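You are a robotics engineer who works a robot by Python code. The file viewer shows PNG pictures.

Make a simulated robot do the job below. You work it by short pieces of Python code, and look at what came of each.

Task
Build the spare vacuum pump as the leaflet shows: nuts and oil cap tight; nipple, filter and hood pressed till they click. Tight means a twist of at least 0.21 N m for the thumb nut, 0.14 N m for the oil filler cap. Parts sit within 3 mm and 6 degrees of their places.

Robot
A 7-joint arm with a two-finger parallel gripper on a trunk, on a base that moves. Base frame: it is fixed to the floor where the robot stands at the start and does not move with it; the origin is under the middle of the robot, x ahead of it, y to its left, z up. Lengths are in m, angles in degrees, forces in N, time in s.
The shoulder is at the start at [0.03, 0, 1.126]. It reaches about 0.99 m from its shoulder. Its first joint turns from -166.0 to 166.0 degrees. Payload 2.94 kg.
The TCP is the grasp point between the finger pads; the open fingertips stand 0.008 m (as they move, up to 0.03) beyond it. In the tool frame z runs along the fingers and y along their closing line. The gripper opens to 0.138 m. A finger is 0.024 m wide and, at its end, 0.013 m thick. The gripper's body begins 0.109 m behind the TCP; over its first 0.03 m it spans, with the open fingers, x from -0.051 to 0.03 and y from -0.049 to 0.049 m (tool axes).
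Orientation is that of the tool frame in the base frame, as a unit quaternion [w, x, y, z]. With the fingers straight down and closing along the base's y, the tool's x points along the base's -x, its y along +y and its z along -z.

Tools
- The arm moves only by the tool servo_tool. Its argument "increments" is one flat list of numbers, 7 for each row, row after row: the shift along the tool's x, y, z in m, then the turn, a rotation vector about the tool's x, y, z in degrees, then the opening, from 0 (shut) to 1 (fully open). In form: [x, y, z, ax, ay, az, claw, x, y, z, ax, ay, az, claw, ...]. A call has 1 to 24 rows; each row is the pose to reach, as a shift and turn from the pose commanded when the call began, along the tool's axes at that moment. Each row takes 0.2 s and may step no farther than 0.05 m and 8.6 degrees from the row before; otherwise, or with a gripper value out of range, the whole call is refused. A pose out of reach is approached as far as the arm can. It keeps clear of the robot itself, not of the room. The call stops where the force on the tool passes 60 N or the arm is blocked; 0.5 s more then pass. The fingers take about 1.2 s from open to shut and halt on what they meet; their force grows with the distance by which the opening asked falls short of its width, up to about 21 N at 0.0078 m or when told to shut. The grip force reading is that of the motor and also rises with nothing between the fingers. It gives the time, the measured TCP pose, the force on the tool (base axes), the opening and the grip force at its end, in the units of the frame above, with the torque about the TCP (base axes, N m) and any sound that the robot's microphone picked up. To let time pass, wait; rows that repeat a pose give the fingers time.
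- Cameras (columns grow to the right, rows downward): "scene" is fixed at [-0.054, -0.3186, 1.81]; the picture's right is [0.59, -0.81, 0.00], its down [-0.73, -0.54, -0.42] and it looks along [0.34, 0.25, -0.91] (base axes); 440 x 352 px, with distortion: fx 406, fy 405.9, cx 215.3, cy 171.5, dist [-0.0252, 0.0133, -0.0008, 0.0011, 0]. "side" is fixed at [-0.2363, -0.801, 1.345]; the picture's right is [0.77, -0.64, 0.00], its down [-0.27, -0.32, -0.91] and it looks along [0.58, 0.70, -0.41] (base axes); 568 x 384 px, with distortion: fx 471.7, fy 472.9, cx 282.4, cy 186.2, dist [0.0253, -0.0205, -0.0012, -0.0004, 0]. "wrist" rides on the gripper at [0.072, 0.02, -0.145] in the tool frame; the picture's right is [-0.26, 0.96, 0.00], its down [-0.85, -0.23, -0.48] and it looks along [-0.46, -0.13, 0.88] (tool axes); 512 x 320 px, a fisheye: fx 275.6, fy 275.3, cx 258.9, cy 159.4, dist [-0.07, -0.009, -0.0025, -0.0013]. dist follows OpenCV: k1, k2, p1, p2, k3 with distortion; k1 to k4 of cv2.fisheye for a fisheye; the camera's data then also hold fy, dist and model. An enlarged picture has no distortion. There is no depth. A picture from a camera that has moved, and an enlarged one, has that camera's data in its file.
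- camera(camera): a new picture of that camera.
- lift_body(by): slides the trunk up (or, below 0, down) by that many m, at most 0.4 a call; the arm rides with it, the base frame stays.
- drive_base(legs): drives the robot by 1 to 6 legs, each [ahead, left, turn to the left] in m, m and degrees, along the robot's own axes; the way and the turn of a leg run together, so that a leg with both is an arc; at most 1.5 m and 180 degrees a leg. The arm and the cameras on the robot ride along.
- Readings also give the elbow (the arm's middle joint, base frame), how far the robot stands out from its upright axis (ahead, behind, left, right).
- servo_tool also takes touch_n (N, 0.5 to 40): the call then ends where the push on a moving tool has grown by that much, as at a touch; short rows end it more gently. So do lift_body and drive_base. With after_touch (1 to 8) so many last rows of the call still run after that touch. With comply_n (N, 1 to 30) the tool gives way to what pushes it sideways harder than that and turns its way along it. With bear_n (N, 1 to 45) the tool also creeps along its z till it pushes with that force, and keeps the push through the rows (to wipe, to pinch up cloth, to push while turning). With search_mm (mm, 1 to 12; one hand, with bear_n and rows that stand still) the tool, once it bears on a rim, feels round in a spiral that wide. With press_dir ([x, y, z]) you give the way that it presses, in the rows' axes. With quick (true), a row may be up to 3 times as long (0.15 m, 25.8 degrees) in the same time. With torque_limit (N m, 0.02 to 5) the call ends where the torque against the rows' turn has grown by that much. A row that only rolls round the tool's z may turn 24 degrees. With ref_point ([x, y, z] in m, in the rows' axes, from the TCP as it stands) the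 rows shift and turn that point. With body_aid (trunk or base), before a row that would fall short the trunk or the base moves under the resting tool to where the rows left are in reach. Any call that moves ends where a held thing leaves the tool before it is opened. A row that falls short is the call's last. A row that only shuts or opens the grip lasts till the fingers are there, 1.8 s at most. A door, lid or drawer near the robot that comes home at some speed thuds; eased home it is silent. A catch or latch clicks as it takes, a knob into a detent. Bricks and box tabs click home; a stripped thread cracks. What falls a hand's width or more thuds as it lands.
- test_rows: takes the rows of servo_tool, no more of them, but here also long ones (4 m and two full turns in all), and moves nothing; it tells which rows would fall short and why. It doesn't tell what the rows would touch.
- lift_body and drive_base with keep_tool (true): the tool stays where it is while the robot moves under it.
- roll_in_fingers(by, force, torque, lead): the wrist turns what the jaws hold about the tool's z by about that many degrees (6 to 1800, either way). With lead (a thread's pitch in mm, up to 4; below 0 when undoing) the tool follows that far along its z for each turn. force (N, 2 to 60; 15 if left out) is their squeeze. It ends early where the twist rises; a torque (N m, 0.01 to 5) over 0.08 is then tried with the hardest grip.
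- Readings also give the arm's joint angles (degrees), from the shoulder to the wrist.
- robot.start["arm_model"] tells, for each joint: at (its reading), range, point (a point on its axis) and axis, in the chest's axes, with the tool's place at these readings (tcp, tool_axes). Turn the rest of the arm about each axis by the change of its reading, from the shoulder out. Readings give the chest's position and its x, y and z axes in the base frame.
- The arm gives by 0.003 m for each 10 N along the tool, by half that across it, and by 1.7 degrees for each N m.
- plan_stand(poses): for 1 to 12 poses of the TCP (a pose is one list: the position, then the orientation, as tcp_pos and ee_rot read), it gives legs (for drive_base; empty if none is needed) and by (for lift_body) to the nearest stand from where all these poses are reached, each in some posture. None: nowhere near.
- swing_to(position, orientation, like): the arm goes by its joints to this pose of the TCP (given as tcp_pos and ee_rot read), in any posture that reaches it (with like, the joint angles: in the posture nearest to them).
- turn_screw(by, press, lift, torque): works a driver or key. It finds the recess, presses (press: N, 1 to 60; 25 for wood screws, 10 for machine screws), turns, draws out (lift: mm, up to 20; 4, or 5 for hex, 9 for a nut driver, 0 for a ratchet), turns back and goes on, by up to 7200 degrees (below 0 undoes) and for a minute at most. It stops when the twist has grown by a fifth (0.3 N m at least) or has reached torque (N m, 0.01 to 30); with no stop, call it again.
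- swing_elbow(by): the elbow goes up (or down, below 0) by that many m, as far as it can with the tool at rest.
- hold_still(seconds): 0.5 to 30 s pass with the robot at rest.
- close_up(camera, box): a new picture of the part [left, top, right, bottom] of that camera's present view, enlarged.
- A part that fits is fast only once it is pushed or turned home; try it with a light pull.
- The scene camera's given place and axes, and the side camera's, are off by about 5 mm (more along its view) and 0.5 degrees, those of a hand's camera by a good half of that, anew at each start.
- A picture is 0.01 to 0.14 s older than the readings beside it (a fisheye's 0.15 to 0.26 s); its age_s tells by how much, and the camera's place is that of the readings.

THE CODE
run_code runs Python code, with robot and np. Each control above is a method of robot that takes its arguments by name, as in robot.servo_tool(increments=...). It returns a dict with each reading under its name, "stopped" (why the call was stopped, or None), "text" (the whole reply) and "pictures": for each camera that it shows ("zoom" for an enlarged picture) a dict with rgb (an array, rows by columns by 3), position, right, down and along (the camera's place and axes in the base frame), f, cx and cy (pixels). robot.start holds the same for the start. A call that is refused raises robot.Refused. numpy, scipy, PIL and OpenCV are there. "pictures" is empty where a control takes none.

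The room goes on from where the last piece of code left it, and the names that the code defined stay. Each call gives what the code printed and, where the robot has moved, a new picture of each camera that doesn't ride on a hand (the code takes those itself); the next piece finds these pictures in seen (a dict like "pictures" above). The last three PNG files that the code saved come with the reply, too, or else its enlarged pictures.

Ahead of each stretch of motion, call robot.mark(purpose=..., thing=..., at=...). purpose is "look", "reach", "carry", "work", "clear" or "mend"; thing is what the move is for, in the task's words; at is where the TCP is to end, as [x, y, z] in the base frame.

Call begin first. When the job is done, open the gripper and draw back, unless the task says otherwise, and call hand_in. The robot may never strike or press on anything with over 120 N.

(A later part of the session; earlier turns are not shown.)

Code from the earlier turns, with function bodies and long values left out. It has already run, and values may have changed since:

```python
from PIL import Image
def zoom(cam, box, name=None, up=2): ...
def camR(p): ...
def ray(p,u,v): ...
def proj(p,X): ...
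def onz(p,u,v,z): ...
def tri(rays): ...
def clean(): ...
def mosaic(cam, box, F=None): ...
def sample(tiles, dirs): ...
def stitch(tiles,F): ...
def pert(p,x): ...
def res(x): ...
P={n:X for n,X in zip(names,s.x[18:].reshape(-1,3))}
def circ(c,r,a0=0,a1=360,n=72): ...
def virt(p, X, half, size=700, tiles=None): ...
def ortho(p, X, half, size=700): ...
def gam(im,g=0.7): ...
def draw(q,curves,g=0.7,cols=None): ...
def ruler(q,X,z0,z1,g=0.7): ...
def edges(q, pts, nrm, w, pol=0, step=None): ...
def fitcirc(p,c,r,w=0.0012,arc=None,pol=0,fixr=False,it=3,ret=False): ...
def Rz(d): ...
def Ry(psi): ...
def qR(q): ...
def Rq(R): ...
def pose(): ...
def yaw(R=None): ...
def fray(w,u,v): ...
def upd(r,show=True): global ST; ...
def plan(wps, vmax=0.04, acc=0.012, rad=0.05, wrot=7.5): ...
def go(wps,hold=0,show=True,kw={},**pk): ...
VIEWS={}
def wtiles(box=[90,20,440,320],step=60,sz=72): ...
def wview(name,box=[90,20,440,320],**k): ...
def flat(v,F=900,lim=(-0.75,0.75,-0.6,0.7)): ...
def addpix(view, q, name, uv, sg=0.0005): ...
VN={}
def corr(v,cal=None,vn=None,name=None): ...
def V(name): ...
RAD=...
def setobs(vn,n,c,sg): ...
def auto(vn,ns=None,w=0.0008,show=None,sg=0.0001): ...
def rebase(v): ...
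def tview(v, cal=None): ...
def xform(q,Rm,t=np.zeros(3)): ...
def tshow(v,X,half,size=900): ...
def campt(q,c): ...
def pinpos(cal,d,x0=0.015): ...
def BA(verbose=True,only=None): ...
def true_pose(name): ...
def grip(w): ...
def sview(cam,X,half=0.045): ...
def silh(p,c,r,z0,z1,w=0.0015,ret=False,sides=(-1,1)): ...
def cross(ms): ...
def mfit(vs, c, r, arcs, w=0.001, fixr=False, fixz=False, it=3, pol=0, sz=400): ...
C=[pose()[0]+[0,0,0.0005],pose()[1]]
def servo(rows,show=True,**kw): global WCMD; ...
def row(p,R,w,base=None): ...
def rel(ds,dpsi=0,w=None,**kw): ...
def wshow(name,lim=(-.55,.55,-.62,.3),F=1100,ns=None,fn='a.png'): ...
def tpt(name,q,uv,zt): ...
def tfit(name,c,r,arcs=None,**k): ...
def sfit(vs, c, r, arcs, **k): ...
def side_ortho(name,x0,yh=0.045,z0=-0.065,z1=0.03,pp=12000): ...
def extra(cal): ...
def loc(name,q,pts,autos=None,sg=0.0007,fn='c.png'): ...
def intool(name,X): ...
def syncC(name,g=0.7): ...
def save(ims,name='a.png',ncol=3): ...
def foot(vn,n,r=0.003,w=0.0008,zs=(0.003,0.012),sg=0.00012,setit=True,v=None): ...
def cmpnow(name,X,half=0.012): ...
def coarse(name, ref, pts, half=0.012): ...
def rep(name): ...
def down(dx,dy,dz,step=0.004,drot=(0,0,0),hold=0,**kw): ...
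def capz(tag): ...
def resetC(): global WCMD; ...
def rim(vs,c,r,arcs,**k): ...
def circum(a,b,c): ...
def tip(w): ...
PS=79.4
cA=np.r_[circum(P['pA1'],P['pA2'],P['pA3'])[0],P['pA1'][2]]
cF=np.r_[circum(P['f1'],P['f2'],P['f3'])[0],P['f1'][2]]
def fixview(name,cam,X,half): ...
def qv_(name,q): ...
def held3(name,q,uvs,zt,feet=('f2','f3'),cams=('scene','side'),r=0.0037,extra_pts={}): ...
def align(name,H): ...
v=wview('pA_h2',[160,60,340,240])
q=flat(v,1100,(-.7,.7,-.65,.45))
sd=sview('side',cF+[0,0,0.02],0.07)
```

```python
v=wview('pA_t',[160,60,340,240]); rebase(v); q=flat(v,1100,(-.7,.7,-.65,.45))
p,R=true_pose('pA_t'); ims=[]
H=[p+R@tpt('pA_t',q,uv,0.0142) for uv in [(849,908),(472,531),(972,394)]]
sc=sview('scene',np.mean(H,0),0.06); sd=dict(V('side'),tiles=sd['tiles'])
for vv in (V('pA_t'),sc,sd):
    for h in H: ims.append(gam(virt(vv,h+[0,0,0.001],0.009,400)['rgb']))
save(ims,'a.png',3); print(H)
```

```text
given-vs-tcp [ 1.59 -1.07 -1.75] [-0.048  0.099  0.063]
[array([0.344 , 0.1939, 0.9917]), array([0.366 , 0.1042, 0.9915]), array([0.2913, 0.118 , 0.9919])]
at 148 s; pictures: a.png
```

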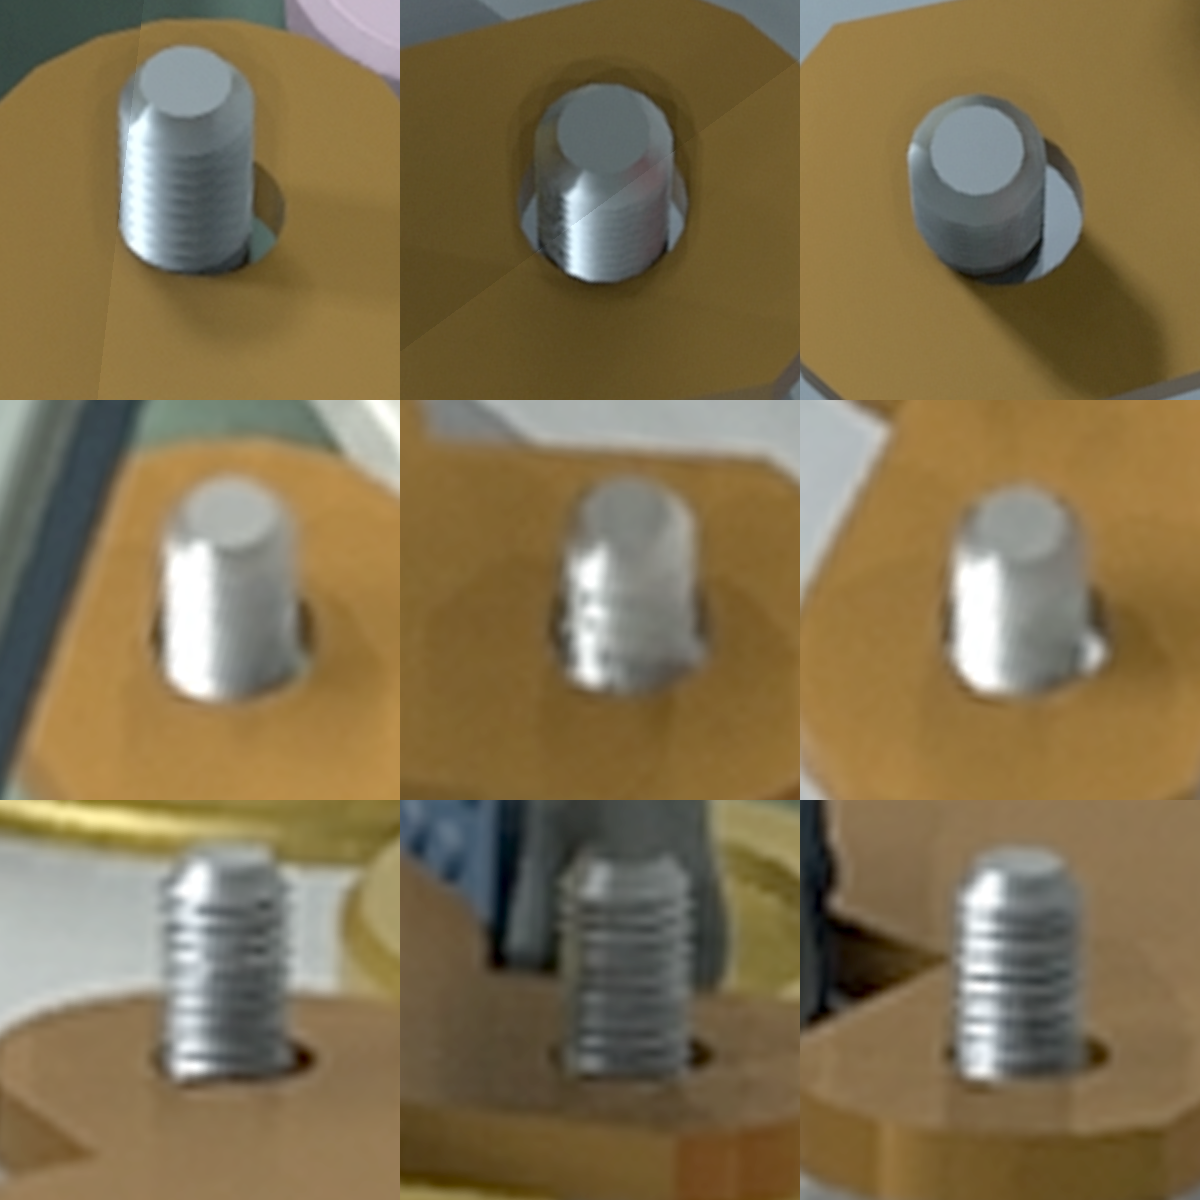

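```python
zt=0.9915+0.0142  # present true TCP height
r=down(-0.0004,-0.0006,-(zt-(0.929+0.0212+0.0006)),step=0.005,touch_n=5)
sd=sview('side',cF+[0,0,0.02],0.07); Image.fromarray(gam(virt(sd,cF+[0,0,0.02],0.07,900)['rgb'])).save('b.png')
```

```text
t=149.0 [0.3362 0.1438 1.0046] yaw 79.45 tilt [-0.32  0.03] w 0.0788 gf 20.5 F [-1.4, 0.5, -2.8] M [0.0, 0.04, 0.0] j7 -56.5 | stopped in row 2: the force on the tool changed by as much as was asked; the commanded pose now lies on the row's line, as far along as the tool got ["joints allow a turn about the tool's z of: [290.0, -160.0]", "stopped in row 2: the force on the tool changed by as much as was asked; the commanded pose now lies on the row's line, as far along as the tool got"]
at 149 s; pictures: scene, side, b.png
```

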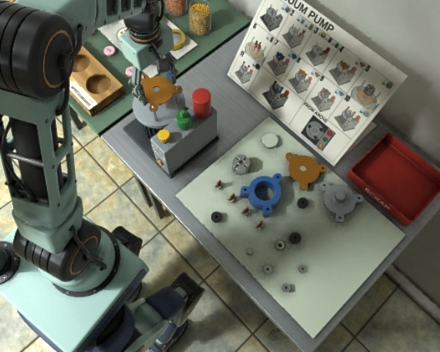

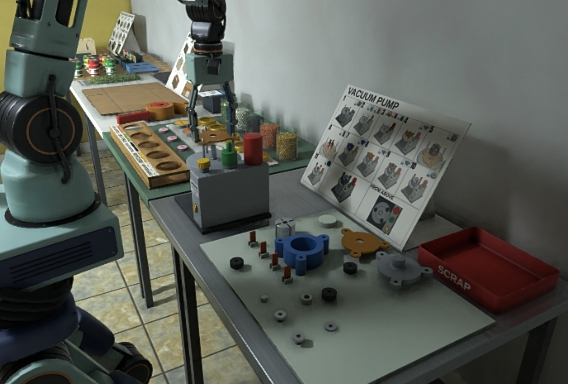

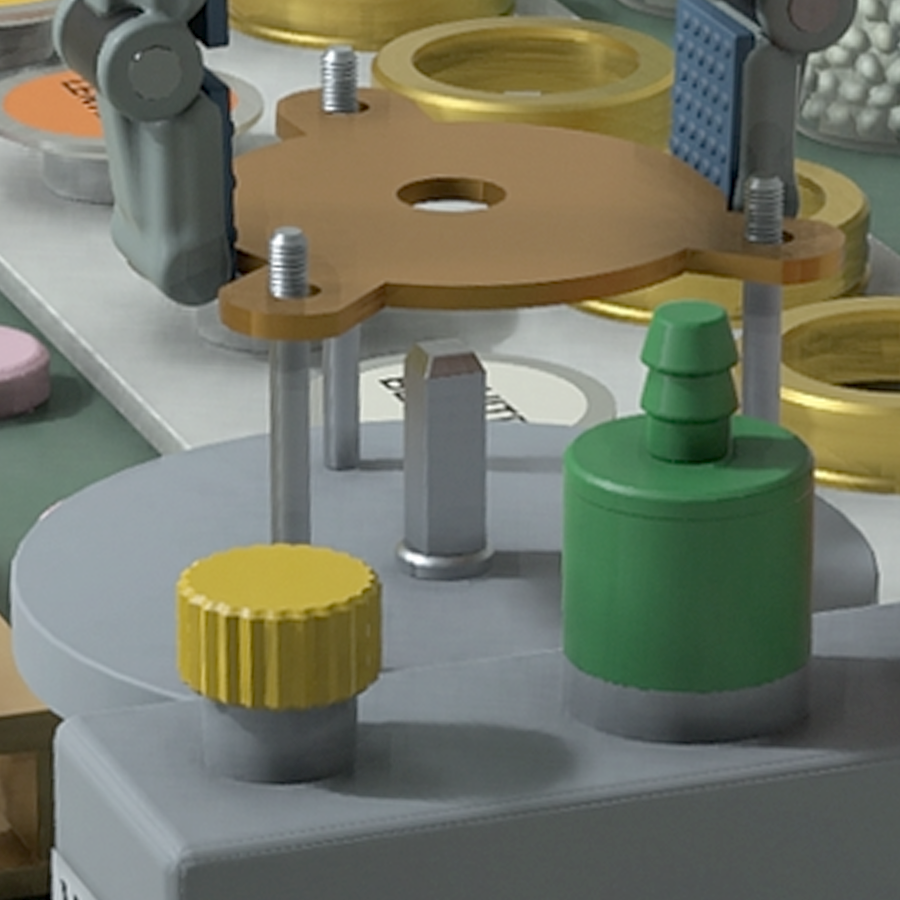

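```python
def holes_vs_studs(name,uvs,zt,show=True):
    v=wview(name,[160,60,340,240]); rebase(v); q=flat(v,1100,(-.7,.7,-.65,.45))
    p,R=true_pose(name); H=[p+R@tpt(name,q,uv,zt) for uv in uvs]
    sc=sview('scene',np.mean(H,0),0.06); sd=sview('side',np.mean(H,0),0.06); ims=[]
    for vv in (V(name),sc,sd):
        for h in H: ims.append(gam(virt(vv,h+[0,0,0.001],0.009,400)['rgb']))
    save(ims,'a.png',3); return q,H
q,H=holes_vs_studs('pA_t2',[(849,908),(472,531),(972,394)],0.0142); print(H)
```

```text
given-vs-tcp [ 0.79 -1.67  0.45] [-0.166  0.173  0.089]
[array([0.345 , 0.1944, 0.9904]), array([0.367 , 0.1047, 0.9902]), array([0.2923, 0.1185, 0.9906])]
at 149 s; pictures: a.png
```

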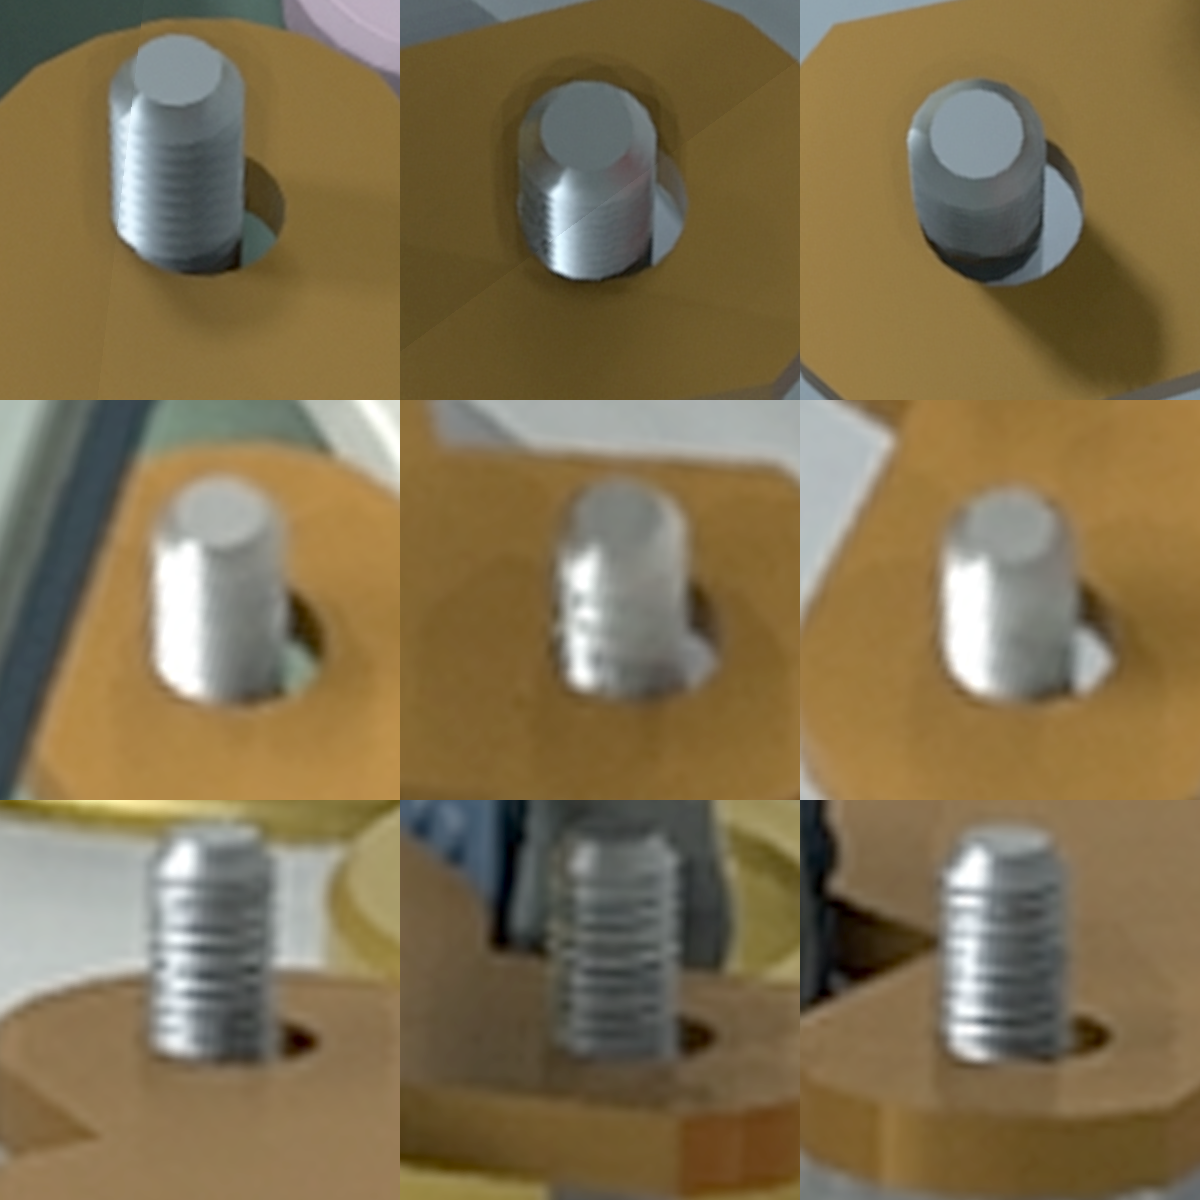

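```python
sh=np.array([-0.0012,-0.0002,0])
ds=[sh,sh]+[sh+[0,0,-z] for z in list(np.arange(0.003,0.054,0.005))+[0.0545]]
r=rel(ds,touch_n=5)
sd=sview('side',cF+[0,0,0.02],0.07); Image.fromarray(gam(virt(sd,cF+[0,0,0.02],0.07,900)['rgb'])).save('b.png')
```

```text
t=150.4 [0.3357 0.1433 1.0043] yaw 79.45 tilt [-0.07  0.09] w 0.0788 gf 21.1 F [-0.1, 0.6, 0.5] M [-0.01, -0.05, -0.01] j7 -56.4 | stopped in row 4: the force on the tool changed by as much as was asked; the commanded pose now lies on the row's line, as far along as the tool got ["joints allow a turn about the tool's z of: [290.0, -170.0]", "stopped in row 4: the force on the tool changed by as much as was asked; the commanded pose now lies on the row's line, as far along as the tool got"]
at 150 s; pictures: scene, side, b.png
```

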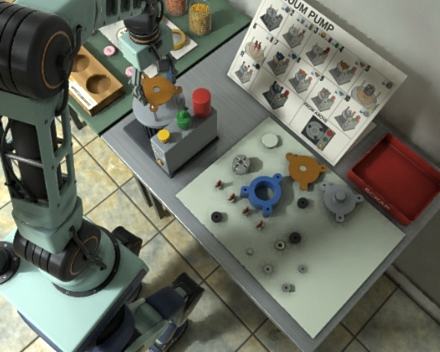

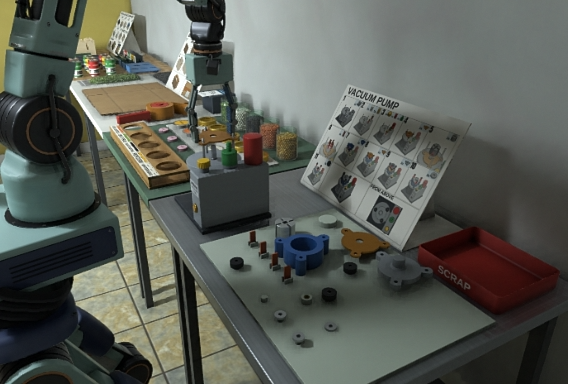

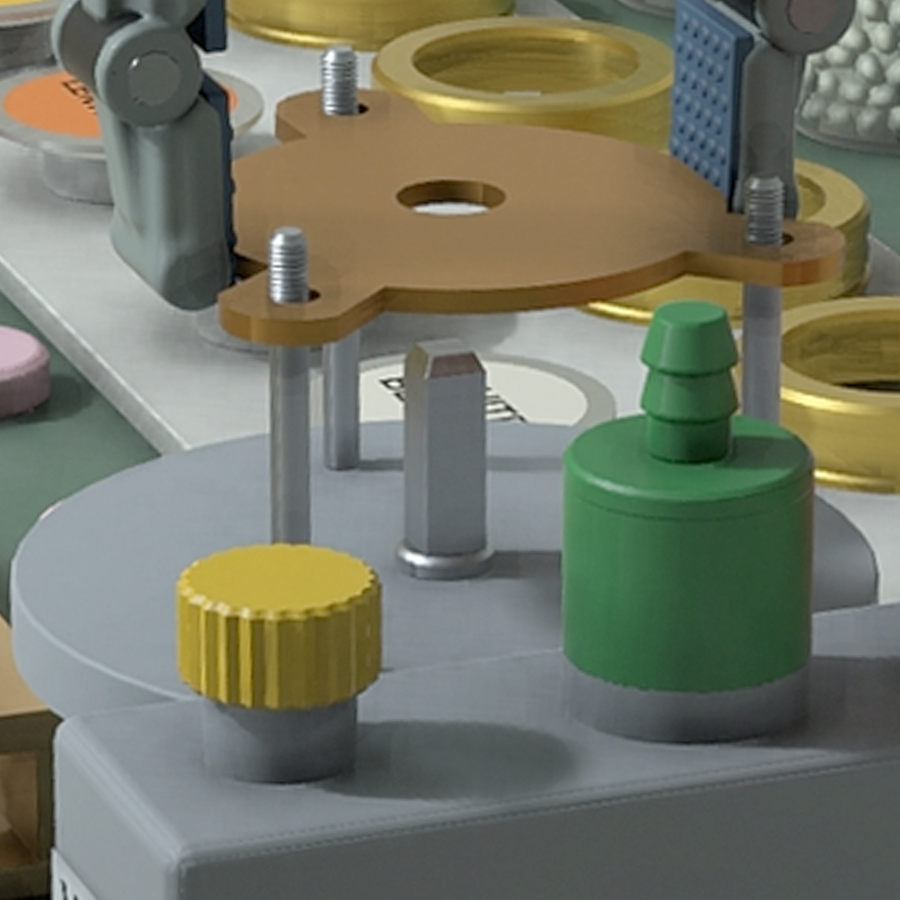

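```python
robot.mark(purpose='mend',thing='lower wear plate',at=[0.3345,0.143,1.006])
r=rel([[-0.0003,0,0.002],[-0.001,-0.0002,0.0025],[-0.001,-0.0002,0.0025],[-0.001,-0.0002,0.0025]])
q,H=holes_vs_studs('pA_t3',[(849,908),(472,531),(972,394)],0.0142); print(H)
```

```text
t=151.2 [0.3339 0.141  1.0072] yaw 79.45 tilt [-0.07  0.09] w 0.0788 gf 21.1 F [1.0, 1.0, -2.6] M [0.01, -0.04, -0.06] j7 -56.6 | None ['mean force: [0.43, 1.76, -2.37]', "joints allow a turn about the tool's z of: [240.0, -170.0]"]
given-vs-tcp [1.02 0.48 0.06] [-0.194  0.165  0.114]
[array([0.3427, 0.1916, 0.9931]), array([0.3647, 0.1019, 0.9929]), array([0.2901, 0.1157, 0.993 ])]
at 151 s; pictures: scene, side, a.png
```

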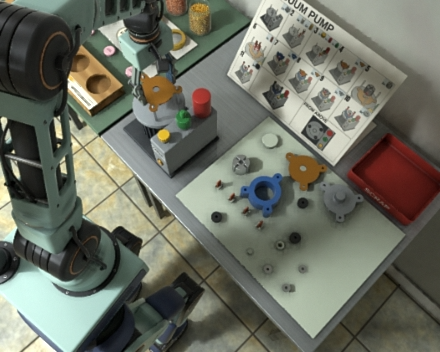

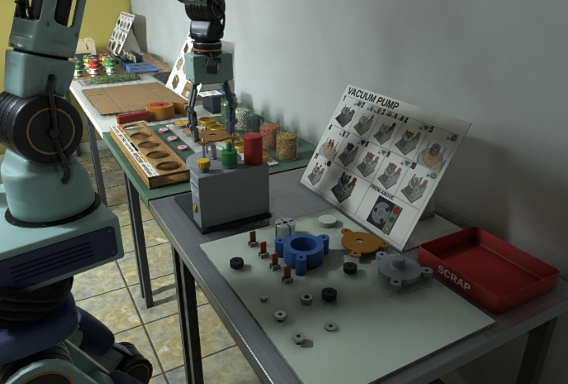

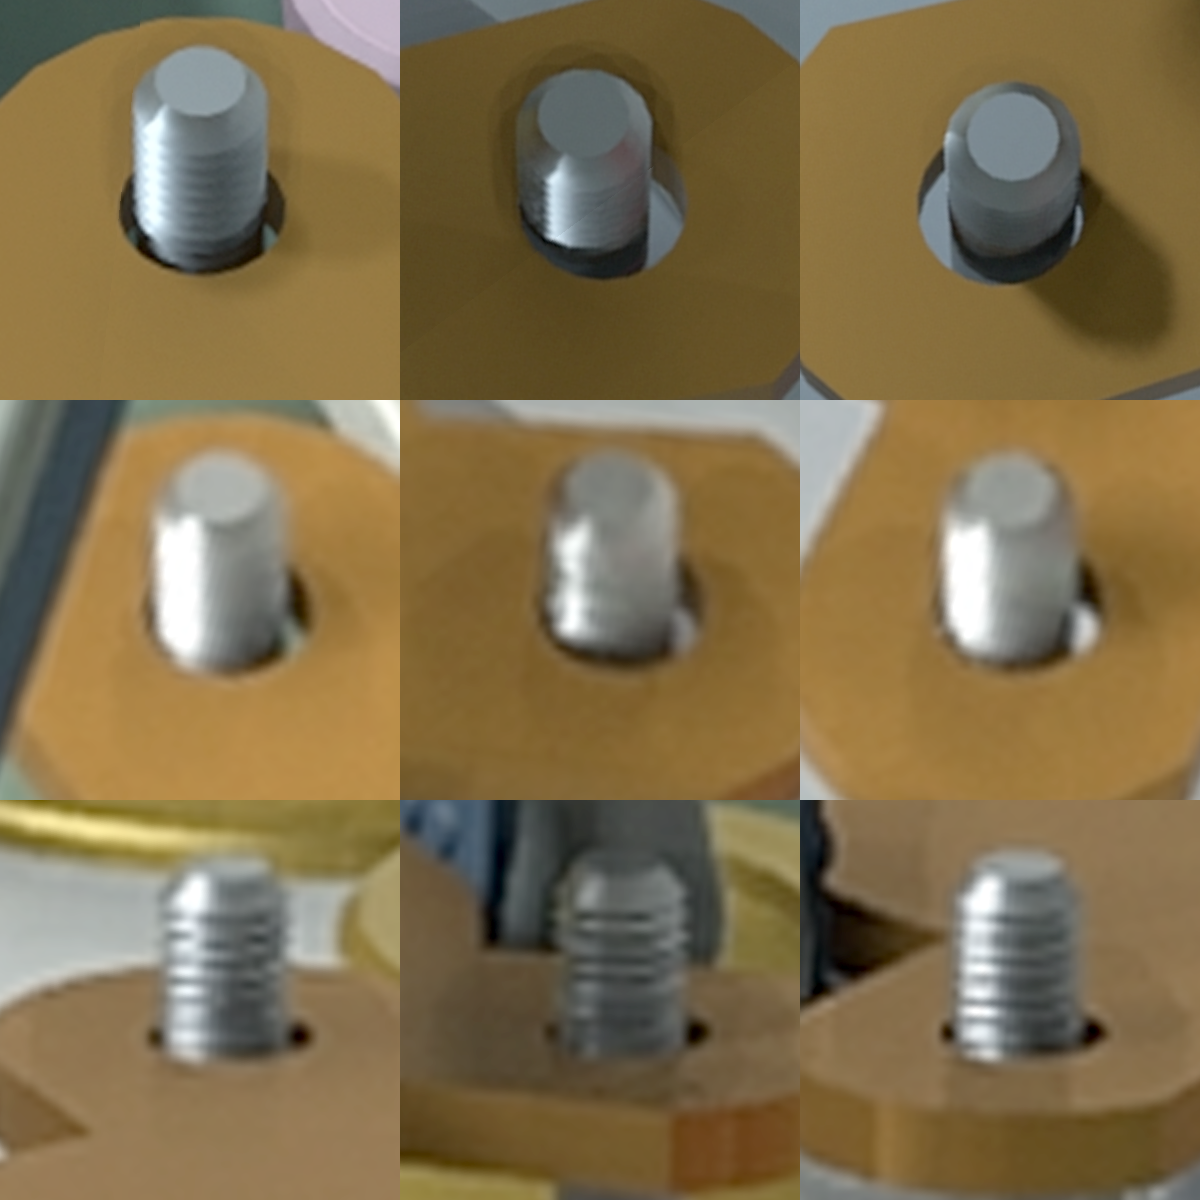

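```python
robot.mark(purpose='carry',thing='lower wear plate',at=[0.335,0.143,0.951])
sh=np.array([-0.0002,0.0007,0])
ds=[sh+[0,0,-z] for z in [0.0005,0.0015,0.003,0.0045,0.0065]+list(np.arange(0.010,0.054,0.005))+[0.0555]]
r=rel(ds,touch_n=5)
sd=sview('side',cF+[0,0,0.02],0.07); Image.fromarray(gam(virt(sd,cF+[0,0,0.02],0.07,900)['rgb'])).save('b.png')
```

```text
t=152.9 [0.3331 0.1428 1.0039] yaw 79.45 tilt [-0.07  0.09] w 0.0788 gf 21.4 F [-0.6, 0.1, -1.0] M [-0.01, -0.03, 0.0] j7 -56.3 | stopped in row 6: the force on the tool changed by as much as was asked; the commanded pose now lies on the row's line, as far along as the tool got ["joints allow a turn about the tool's z of: [290.0, -170.0]", "stopped in row 6: the force on the tool changed by as much as was asked; the commanded pose now lies on the row's line, as far along as the tool got"]
at 153 s; pictures: scene, side, b.png
```

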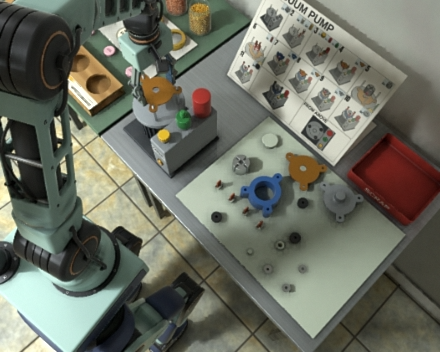

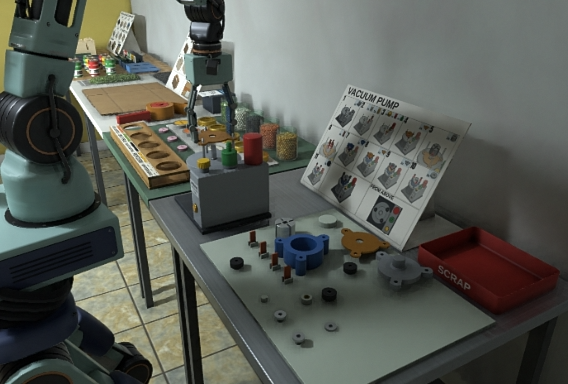

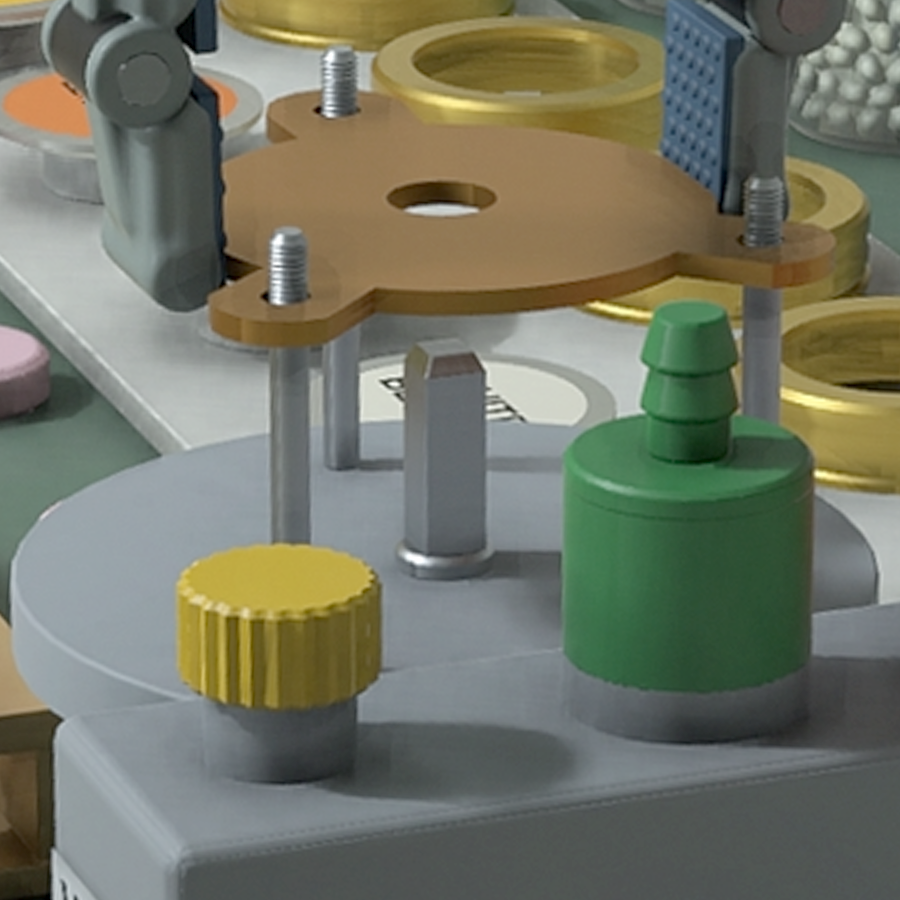

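```python
q,H=holes_vs_studs('pA_t4',[(849,908),(472,531),(972,394)],0.0142); print(H)
sd=sview('side',P['f3']+[0,0,0.06],0.02)
save([ruler(virt(V('side'),P['f3']+[0,0,0.06],0.012,700),P['f3'],0.975,1.0),ruler(virt(sd,P['f3']+[0,0,0.06],0.012,700),P['f3'],0.975,1.0)],'b.png',2)
```

```text
given-vs-tcp [ 1.62 -0.52  1.26] [-0.143  0.027 -0.005]
[array([0.3419, 0.1934, 0.9898]), array([0.3639, 0.1037, 0.9896]), array([0.2893, 0.1175, 0.9897])]
at 153 s; pictures: a.png, b.png
```

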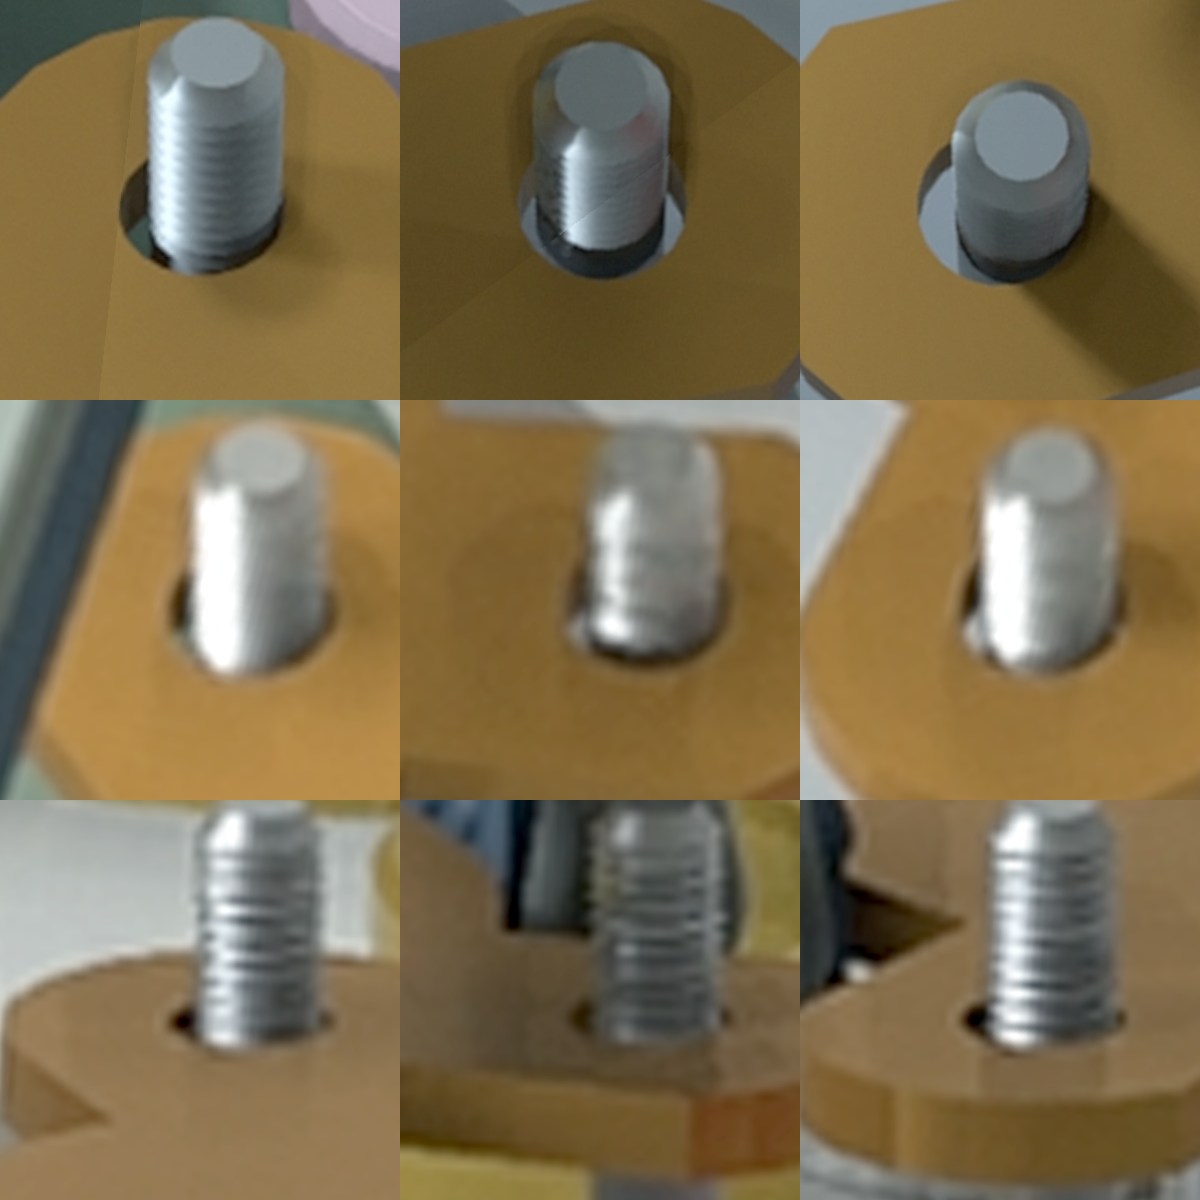

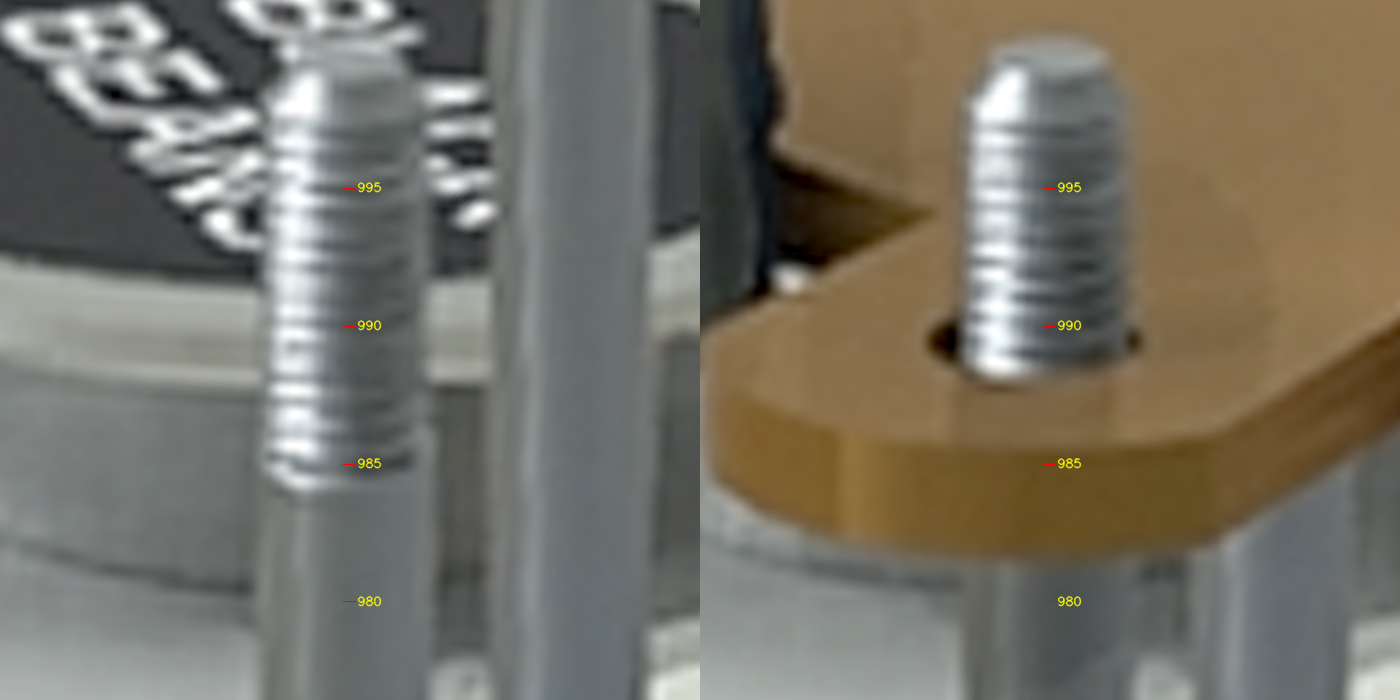

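```python
sh=np.array([0.0006,0.0008,0])
ds=[sh*min(1,(i+1)/4) for i in range(8)]
r=rel(ds,bear_n=3)
sd=sview('side',cF+[0,0,0.02],0.07); Image.fromarray(gam(virt(sd,cF+[0,0,0.02],0.07,900)['rgb'])).save('b.png')
```

```text
t=154.9 [0.3349 0.1427 0.9997] yaw 79.45 tilt [-0.07  0.09] w 0.0788 gf 20.3 F [-0.1, -0.8, -1.8] M [-0.02, 0.0, 0.0] j7 -56.1 | None ['mean force: [0.35, -0.08, -2.03]', "joints allow a turn about the tool's z of: [290.0, -170.0]"]
at 155 s; pictures: scene, side, b.png
```

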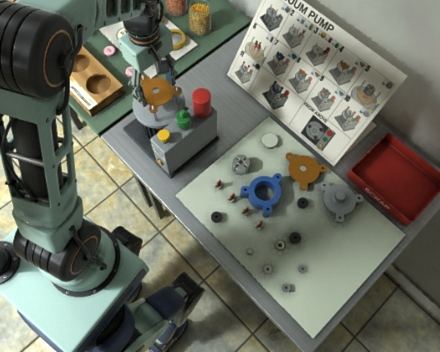

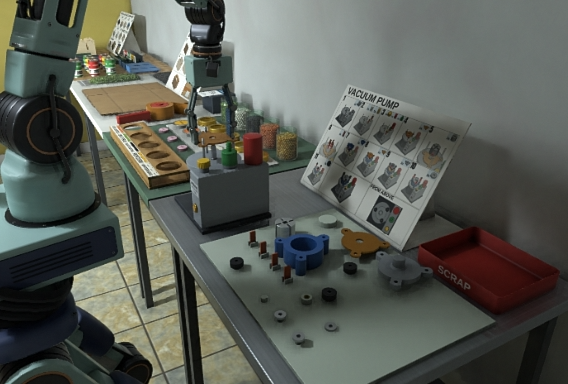

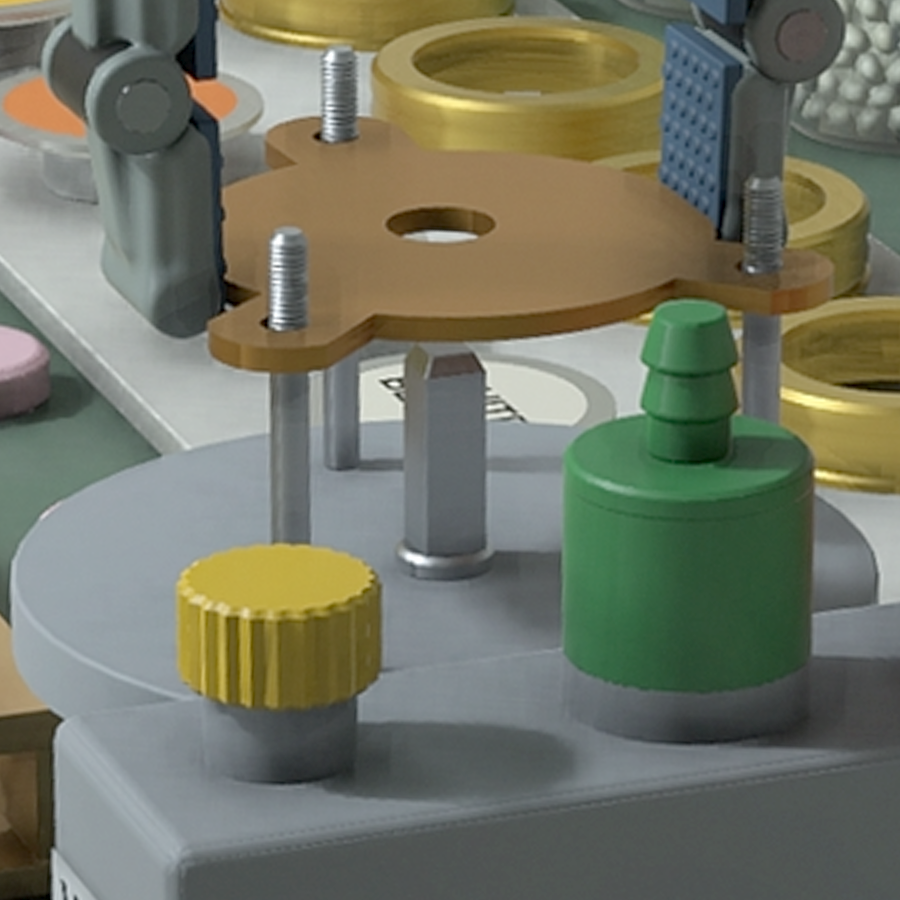

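```python
r=down(0.0002,0,-0.0485,step=0.005,touch_n=5)
sd=sview('side',cF+[0,0,0.02],0.07); Image.fromarray(gam(virt(sd,cF+[0,0,0.01],0.07,900)['rgb'])).save('b.png')
```

```text
t=157.7 [0.3347 0.1441 0.952 ] yaw 79.45 tilt [-0.16  0.01] w 0.0788 gf 20.9 F [0.1, -0.3, -2.1] M [-0.02, 0.0, -0.02] j7 -54.8 | stopped in row 10: the force on the tool changed by as much as was asked; the commanded pose now lies on the row's line, as far along as the tool got ["joints allow a turn about the tool's z of: [280.0, -160.0]", "stopped in row 10: the force on the tool changed by as much as was asked; the commanded pose now lies on the row's line, as far along as the tool got"]
at 158 s; pictures: scene, side, b.png
```

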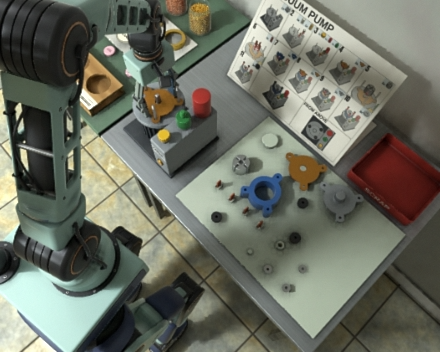

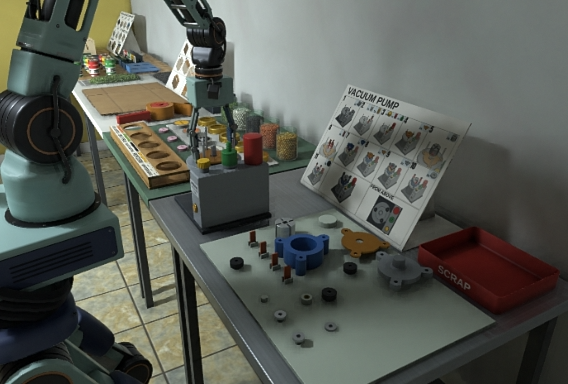

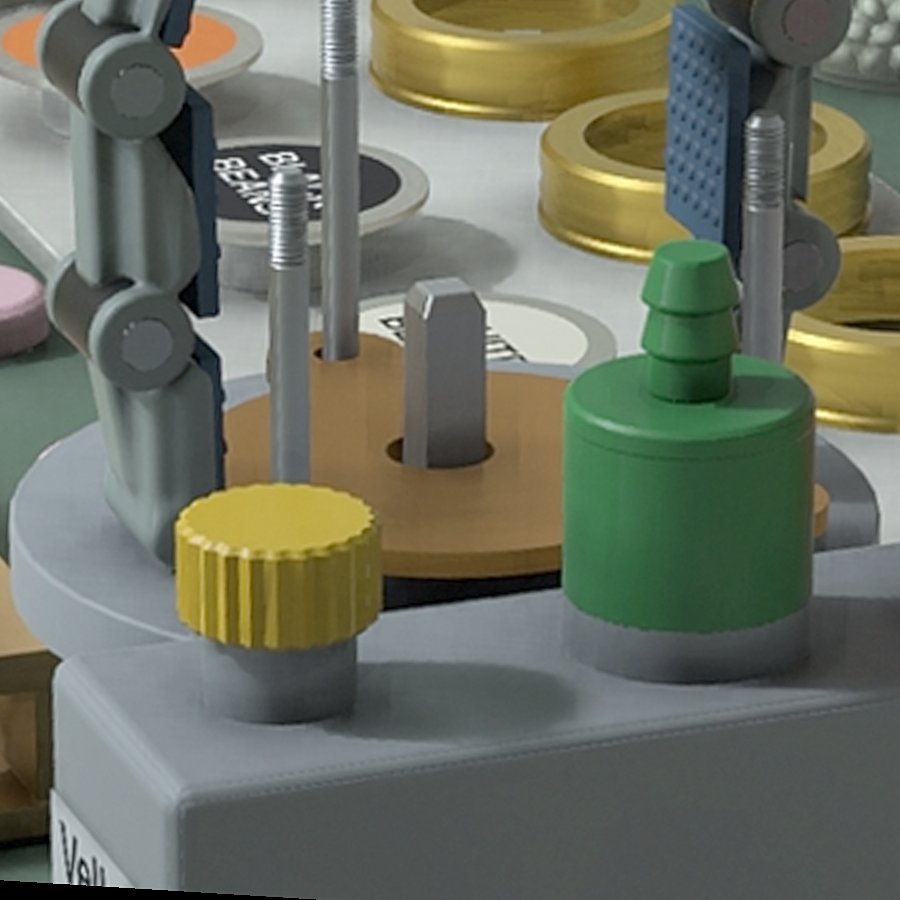

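```python
def grid(im,X,half,step=0.005,ang=0):
    im=im.copy(); n=im.shape[0]; s=n/(2*half); a=np.radians(ang)
    for k in np.arange(-half*1.5//step,half*1.5//step+1):
        for t in np.arange(-half*1.5,half*1.5,5/s):
            for x,y in ((k*step,t),(t,k*step)):
                wx,wy=x*np.cos(a)-y*np.sin(a),x*np.sin(a)+y*np.cos(a)
                u,v_=int(round((n-1)/2-wy*s)),int(round((n-1)/2-wx*s))
                if 0<=u<n and 0<=v_<n: im[v_,u]=(255,255,0) if k==0 else (255,0,0)
    return im
def orth(p,X,half,size=600,ang=-10.6):
    # top view in pump axes: up = x', left = y'
    return ortho(xform(p,Rz(-ang)),Rz(-ang)@np.array(X),half,size)
ims=[grid(gam(orth(V(n),P['rotor'],0.025)),0,0.025) for n in ('exh_h','inlet_h','scene')]
SH=np.array([P['pAc'][0]-cA[0]+cF[0],P['pAc'][1]-cA[1]+cF[1],0.9635]); print(SH,P['shaft'],P['rotor'])
ims+=[grid(gam(orth(V(n),SH,0.0125)),0,0.0125,0.0025) for n in ('hood_h','nip_h','oil_h2')]
save(ims,'a.png',3)
```

```text
[0.3358 0.1454 0.9635] [0.3365 0.1459 0.964 ] [ 0.358  -0.1025  0.8473]
at 158 s; pictures: a.png
```

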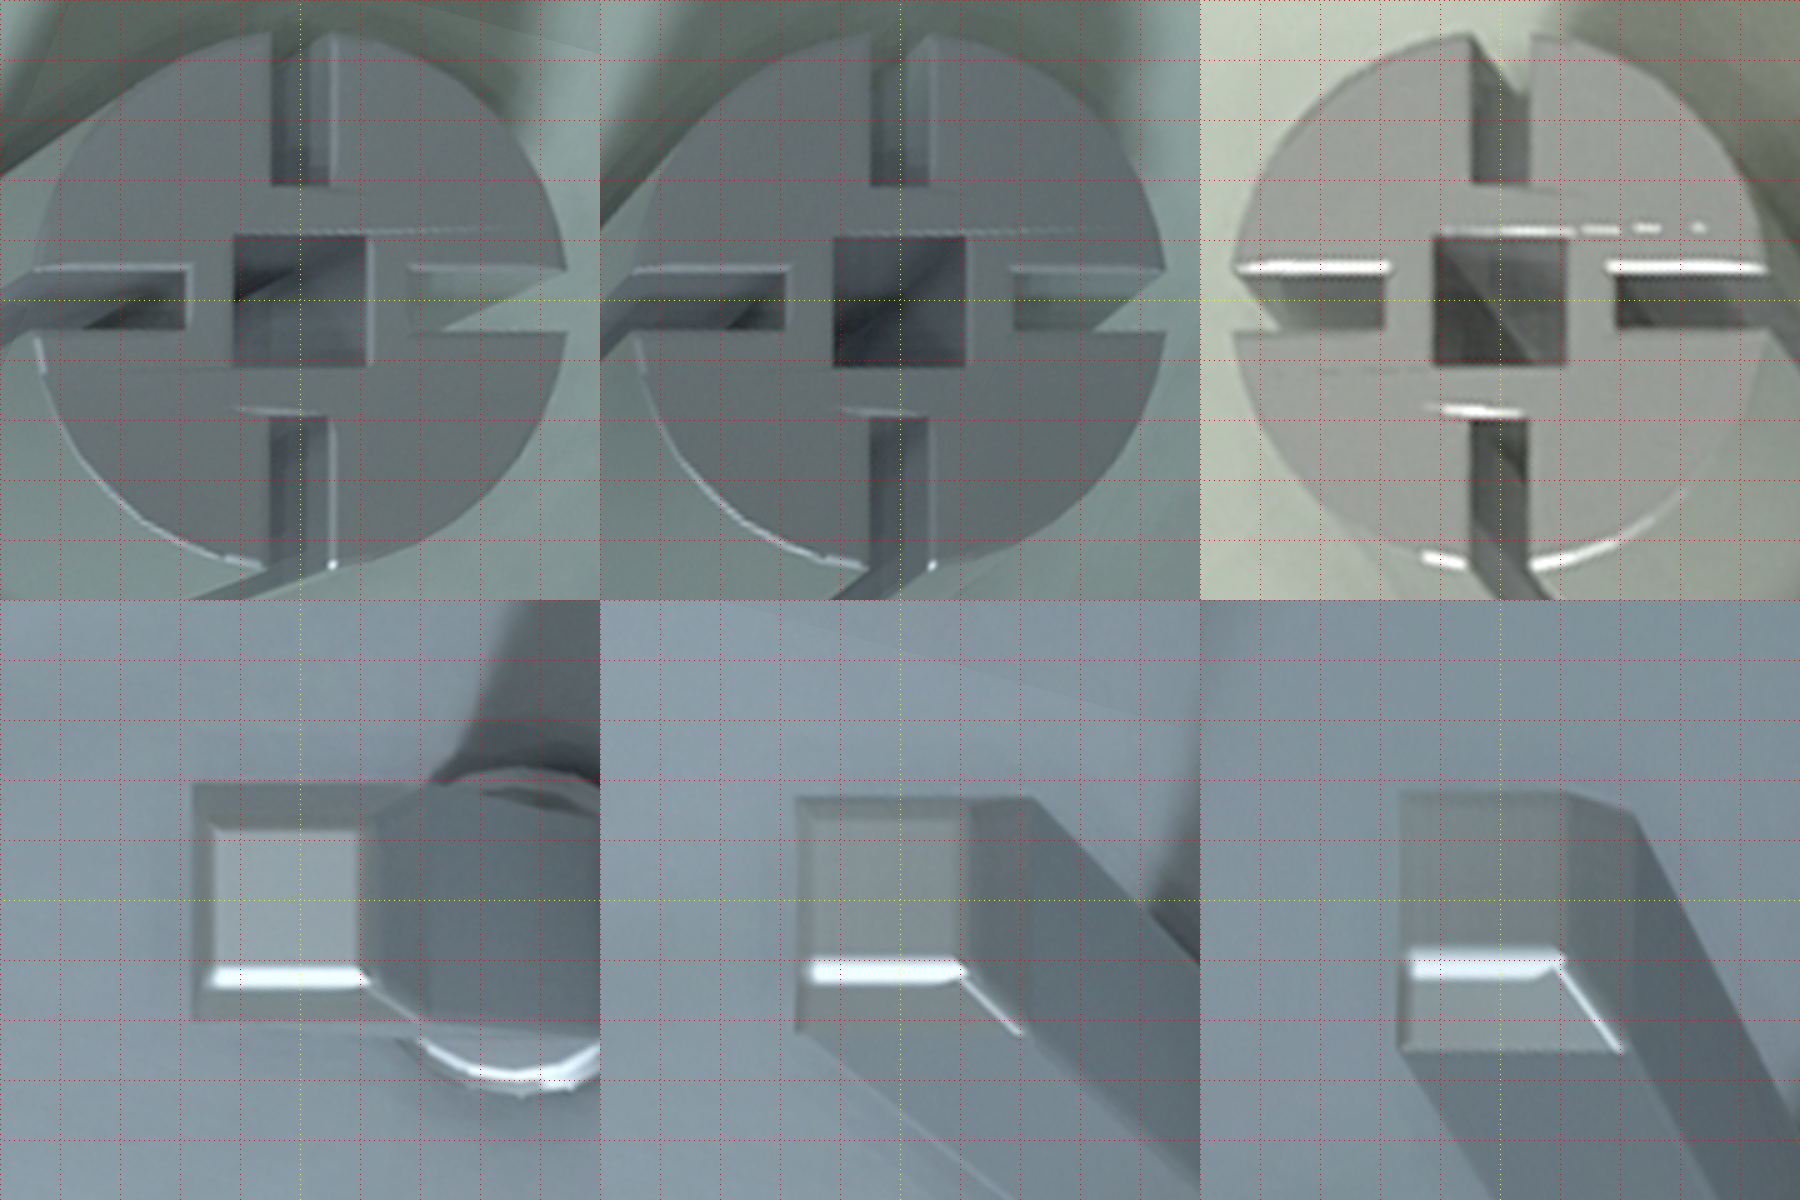

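```python
robot.mark(purpose='clear',thing='lower wear plate',at=[0.335,0.143,1.05])
grip(0.091)
b=P['rotor']; zc=b[2]-0.018+0.0245
robot.mark(purpose='reach',thing='rotor',at=[b[0],b[1],zc])
p=C[0]
go([([p[0],p[1],1.065],PS,0.091),([b[0]-0.003,b[1]+0.03,1.06],PS,0.06),([b[0],b[1],0.95],PS,0.059),([b[0],b[1],zc],PS,0.059)],rad=0.035,hold=2)
v=wview('rot_g',[120,0,420,240]); rebase(v); q=wshow('rot_g',(-.6,.7,-.65,.35))
sd=sview('side',cF+[0,0,0.02],0.06); sc=sview('scene',cF+[0,0,0.0],0.07); save([gam(virt(sd,cF+[0,0,0.01],0.07,700)['rgb']),gam(virt(sc,cF+[0,0,0.01],0.07,700)['rgb'])],'b.png')
```

```text
t=158.2 [0.3348 0.1442 0.9521] yaw 79.45 tilt [-0.07  0.09] w 0.0913 gf 0.1 F [-0.3, -0.6, -0.3] M [-0.03, 0.0, -0.01] j7 -54.8 | None ['mean force: [-0.15, -0.28, -0.53]', "joints allow a turn about the tool's z of: [280.0, -160.0]"]
t=162.1 [ 0.3581 -0.1018  0.8536] yaw 79.54 tilt [0.1  0.23] w 0.0587 gf 0.1 F [0.8, -0.1, -0.3] M [0.0, 0.0, 0.03] j7 -91.8 | None ['mean force: [0.0, -0.02, -0.42]', "joints allow a turn about the tool's z of: [320.0, -130.0]"]
   meas-cmd [ 0.06  0.69 -0.24] [ 0.23 -0.1   0.14]
given-vs-tcp [ 0.26 -0.31  0.24] [-0.109 -0.085  0.231]
at 162 s; pictures: scene, side, a.png, b.png
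```

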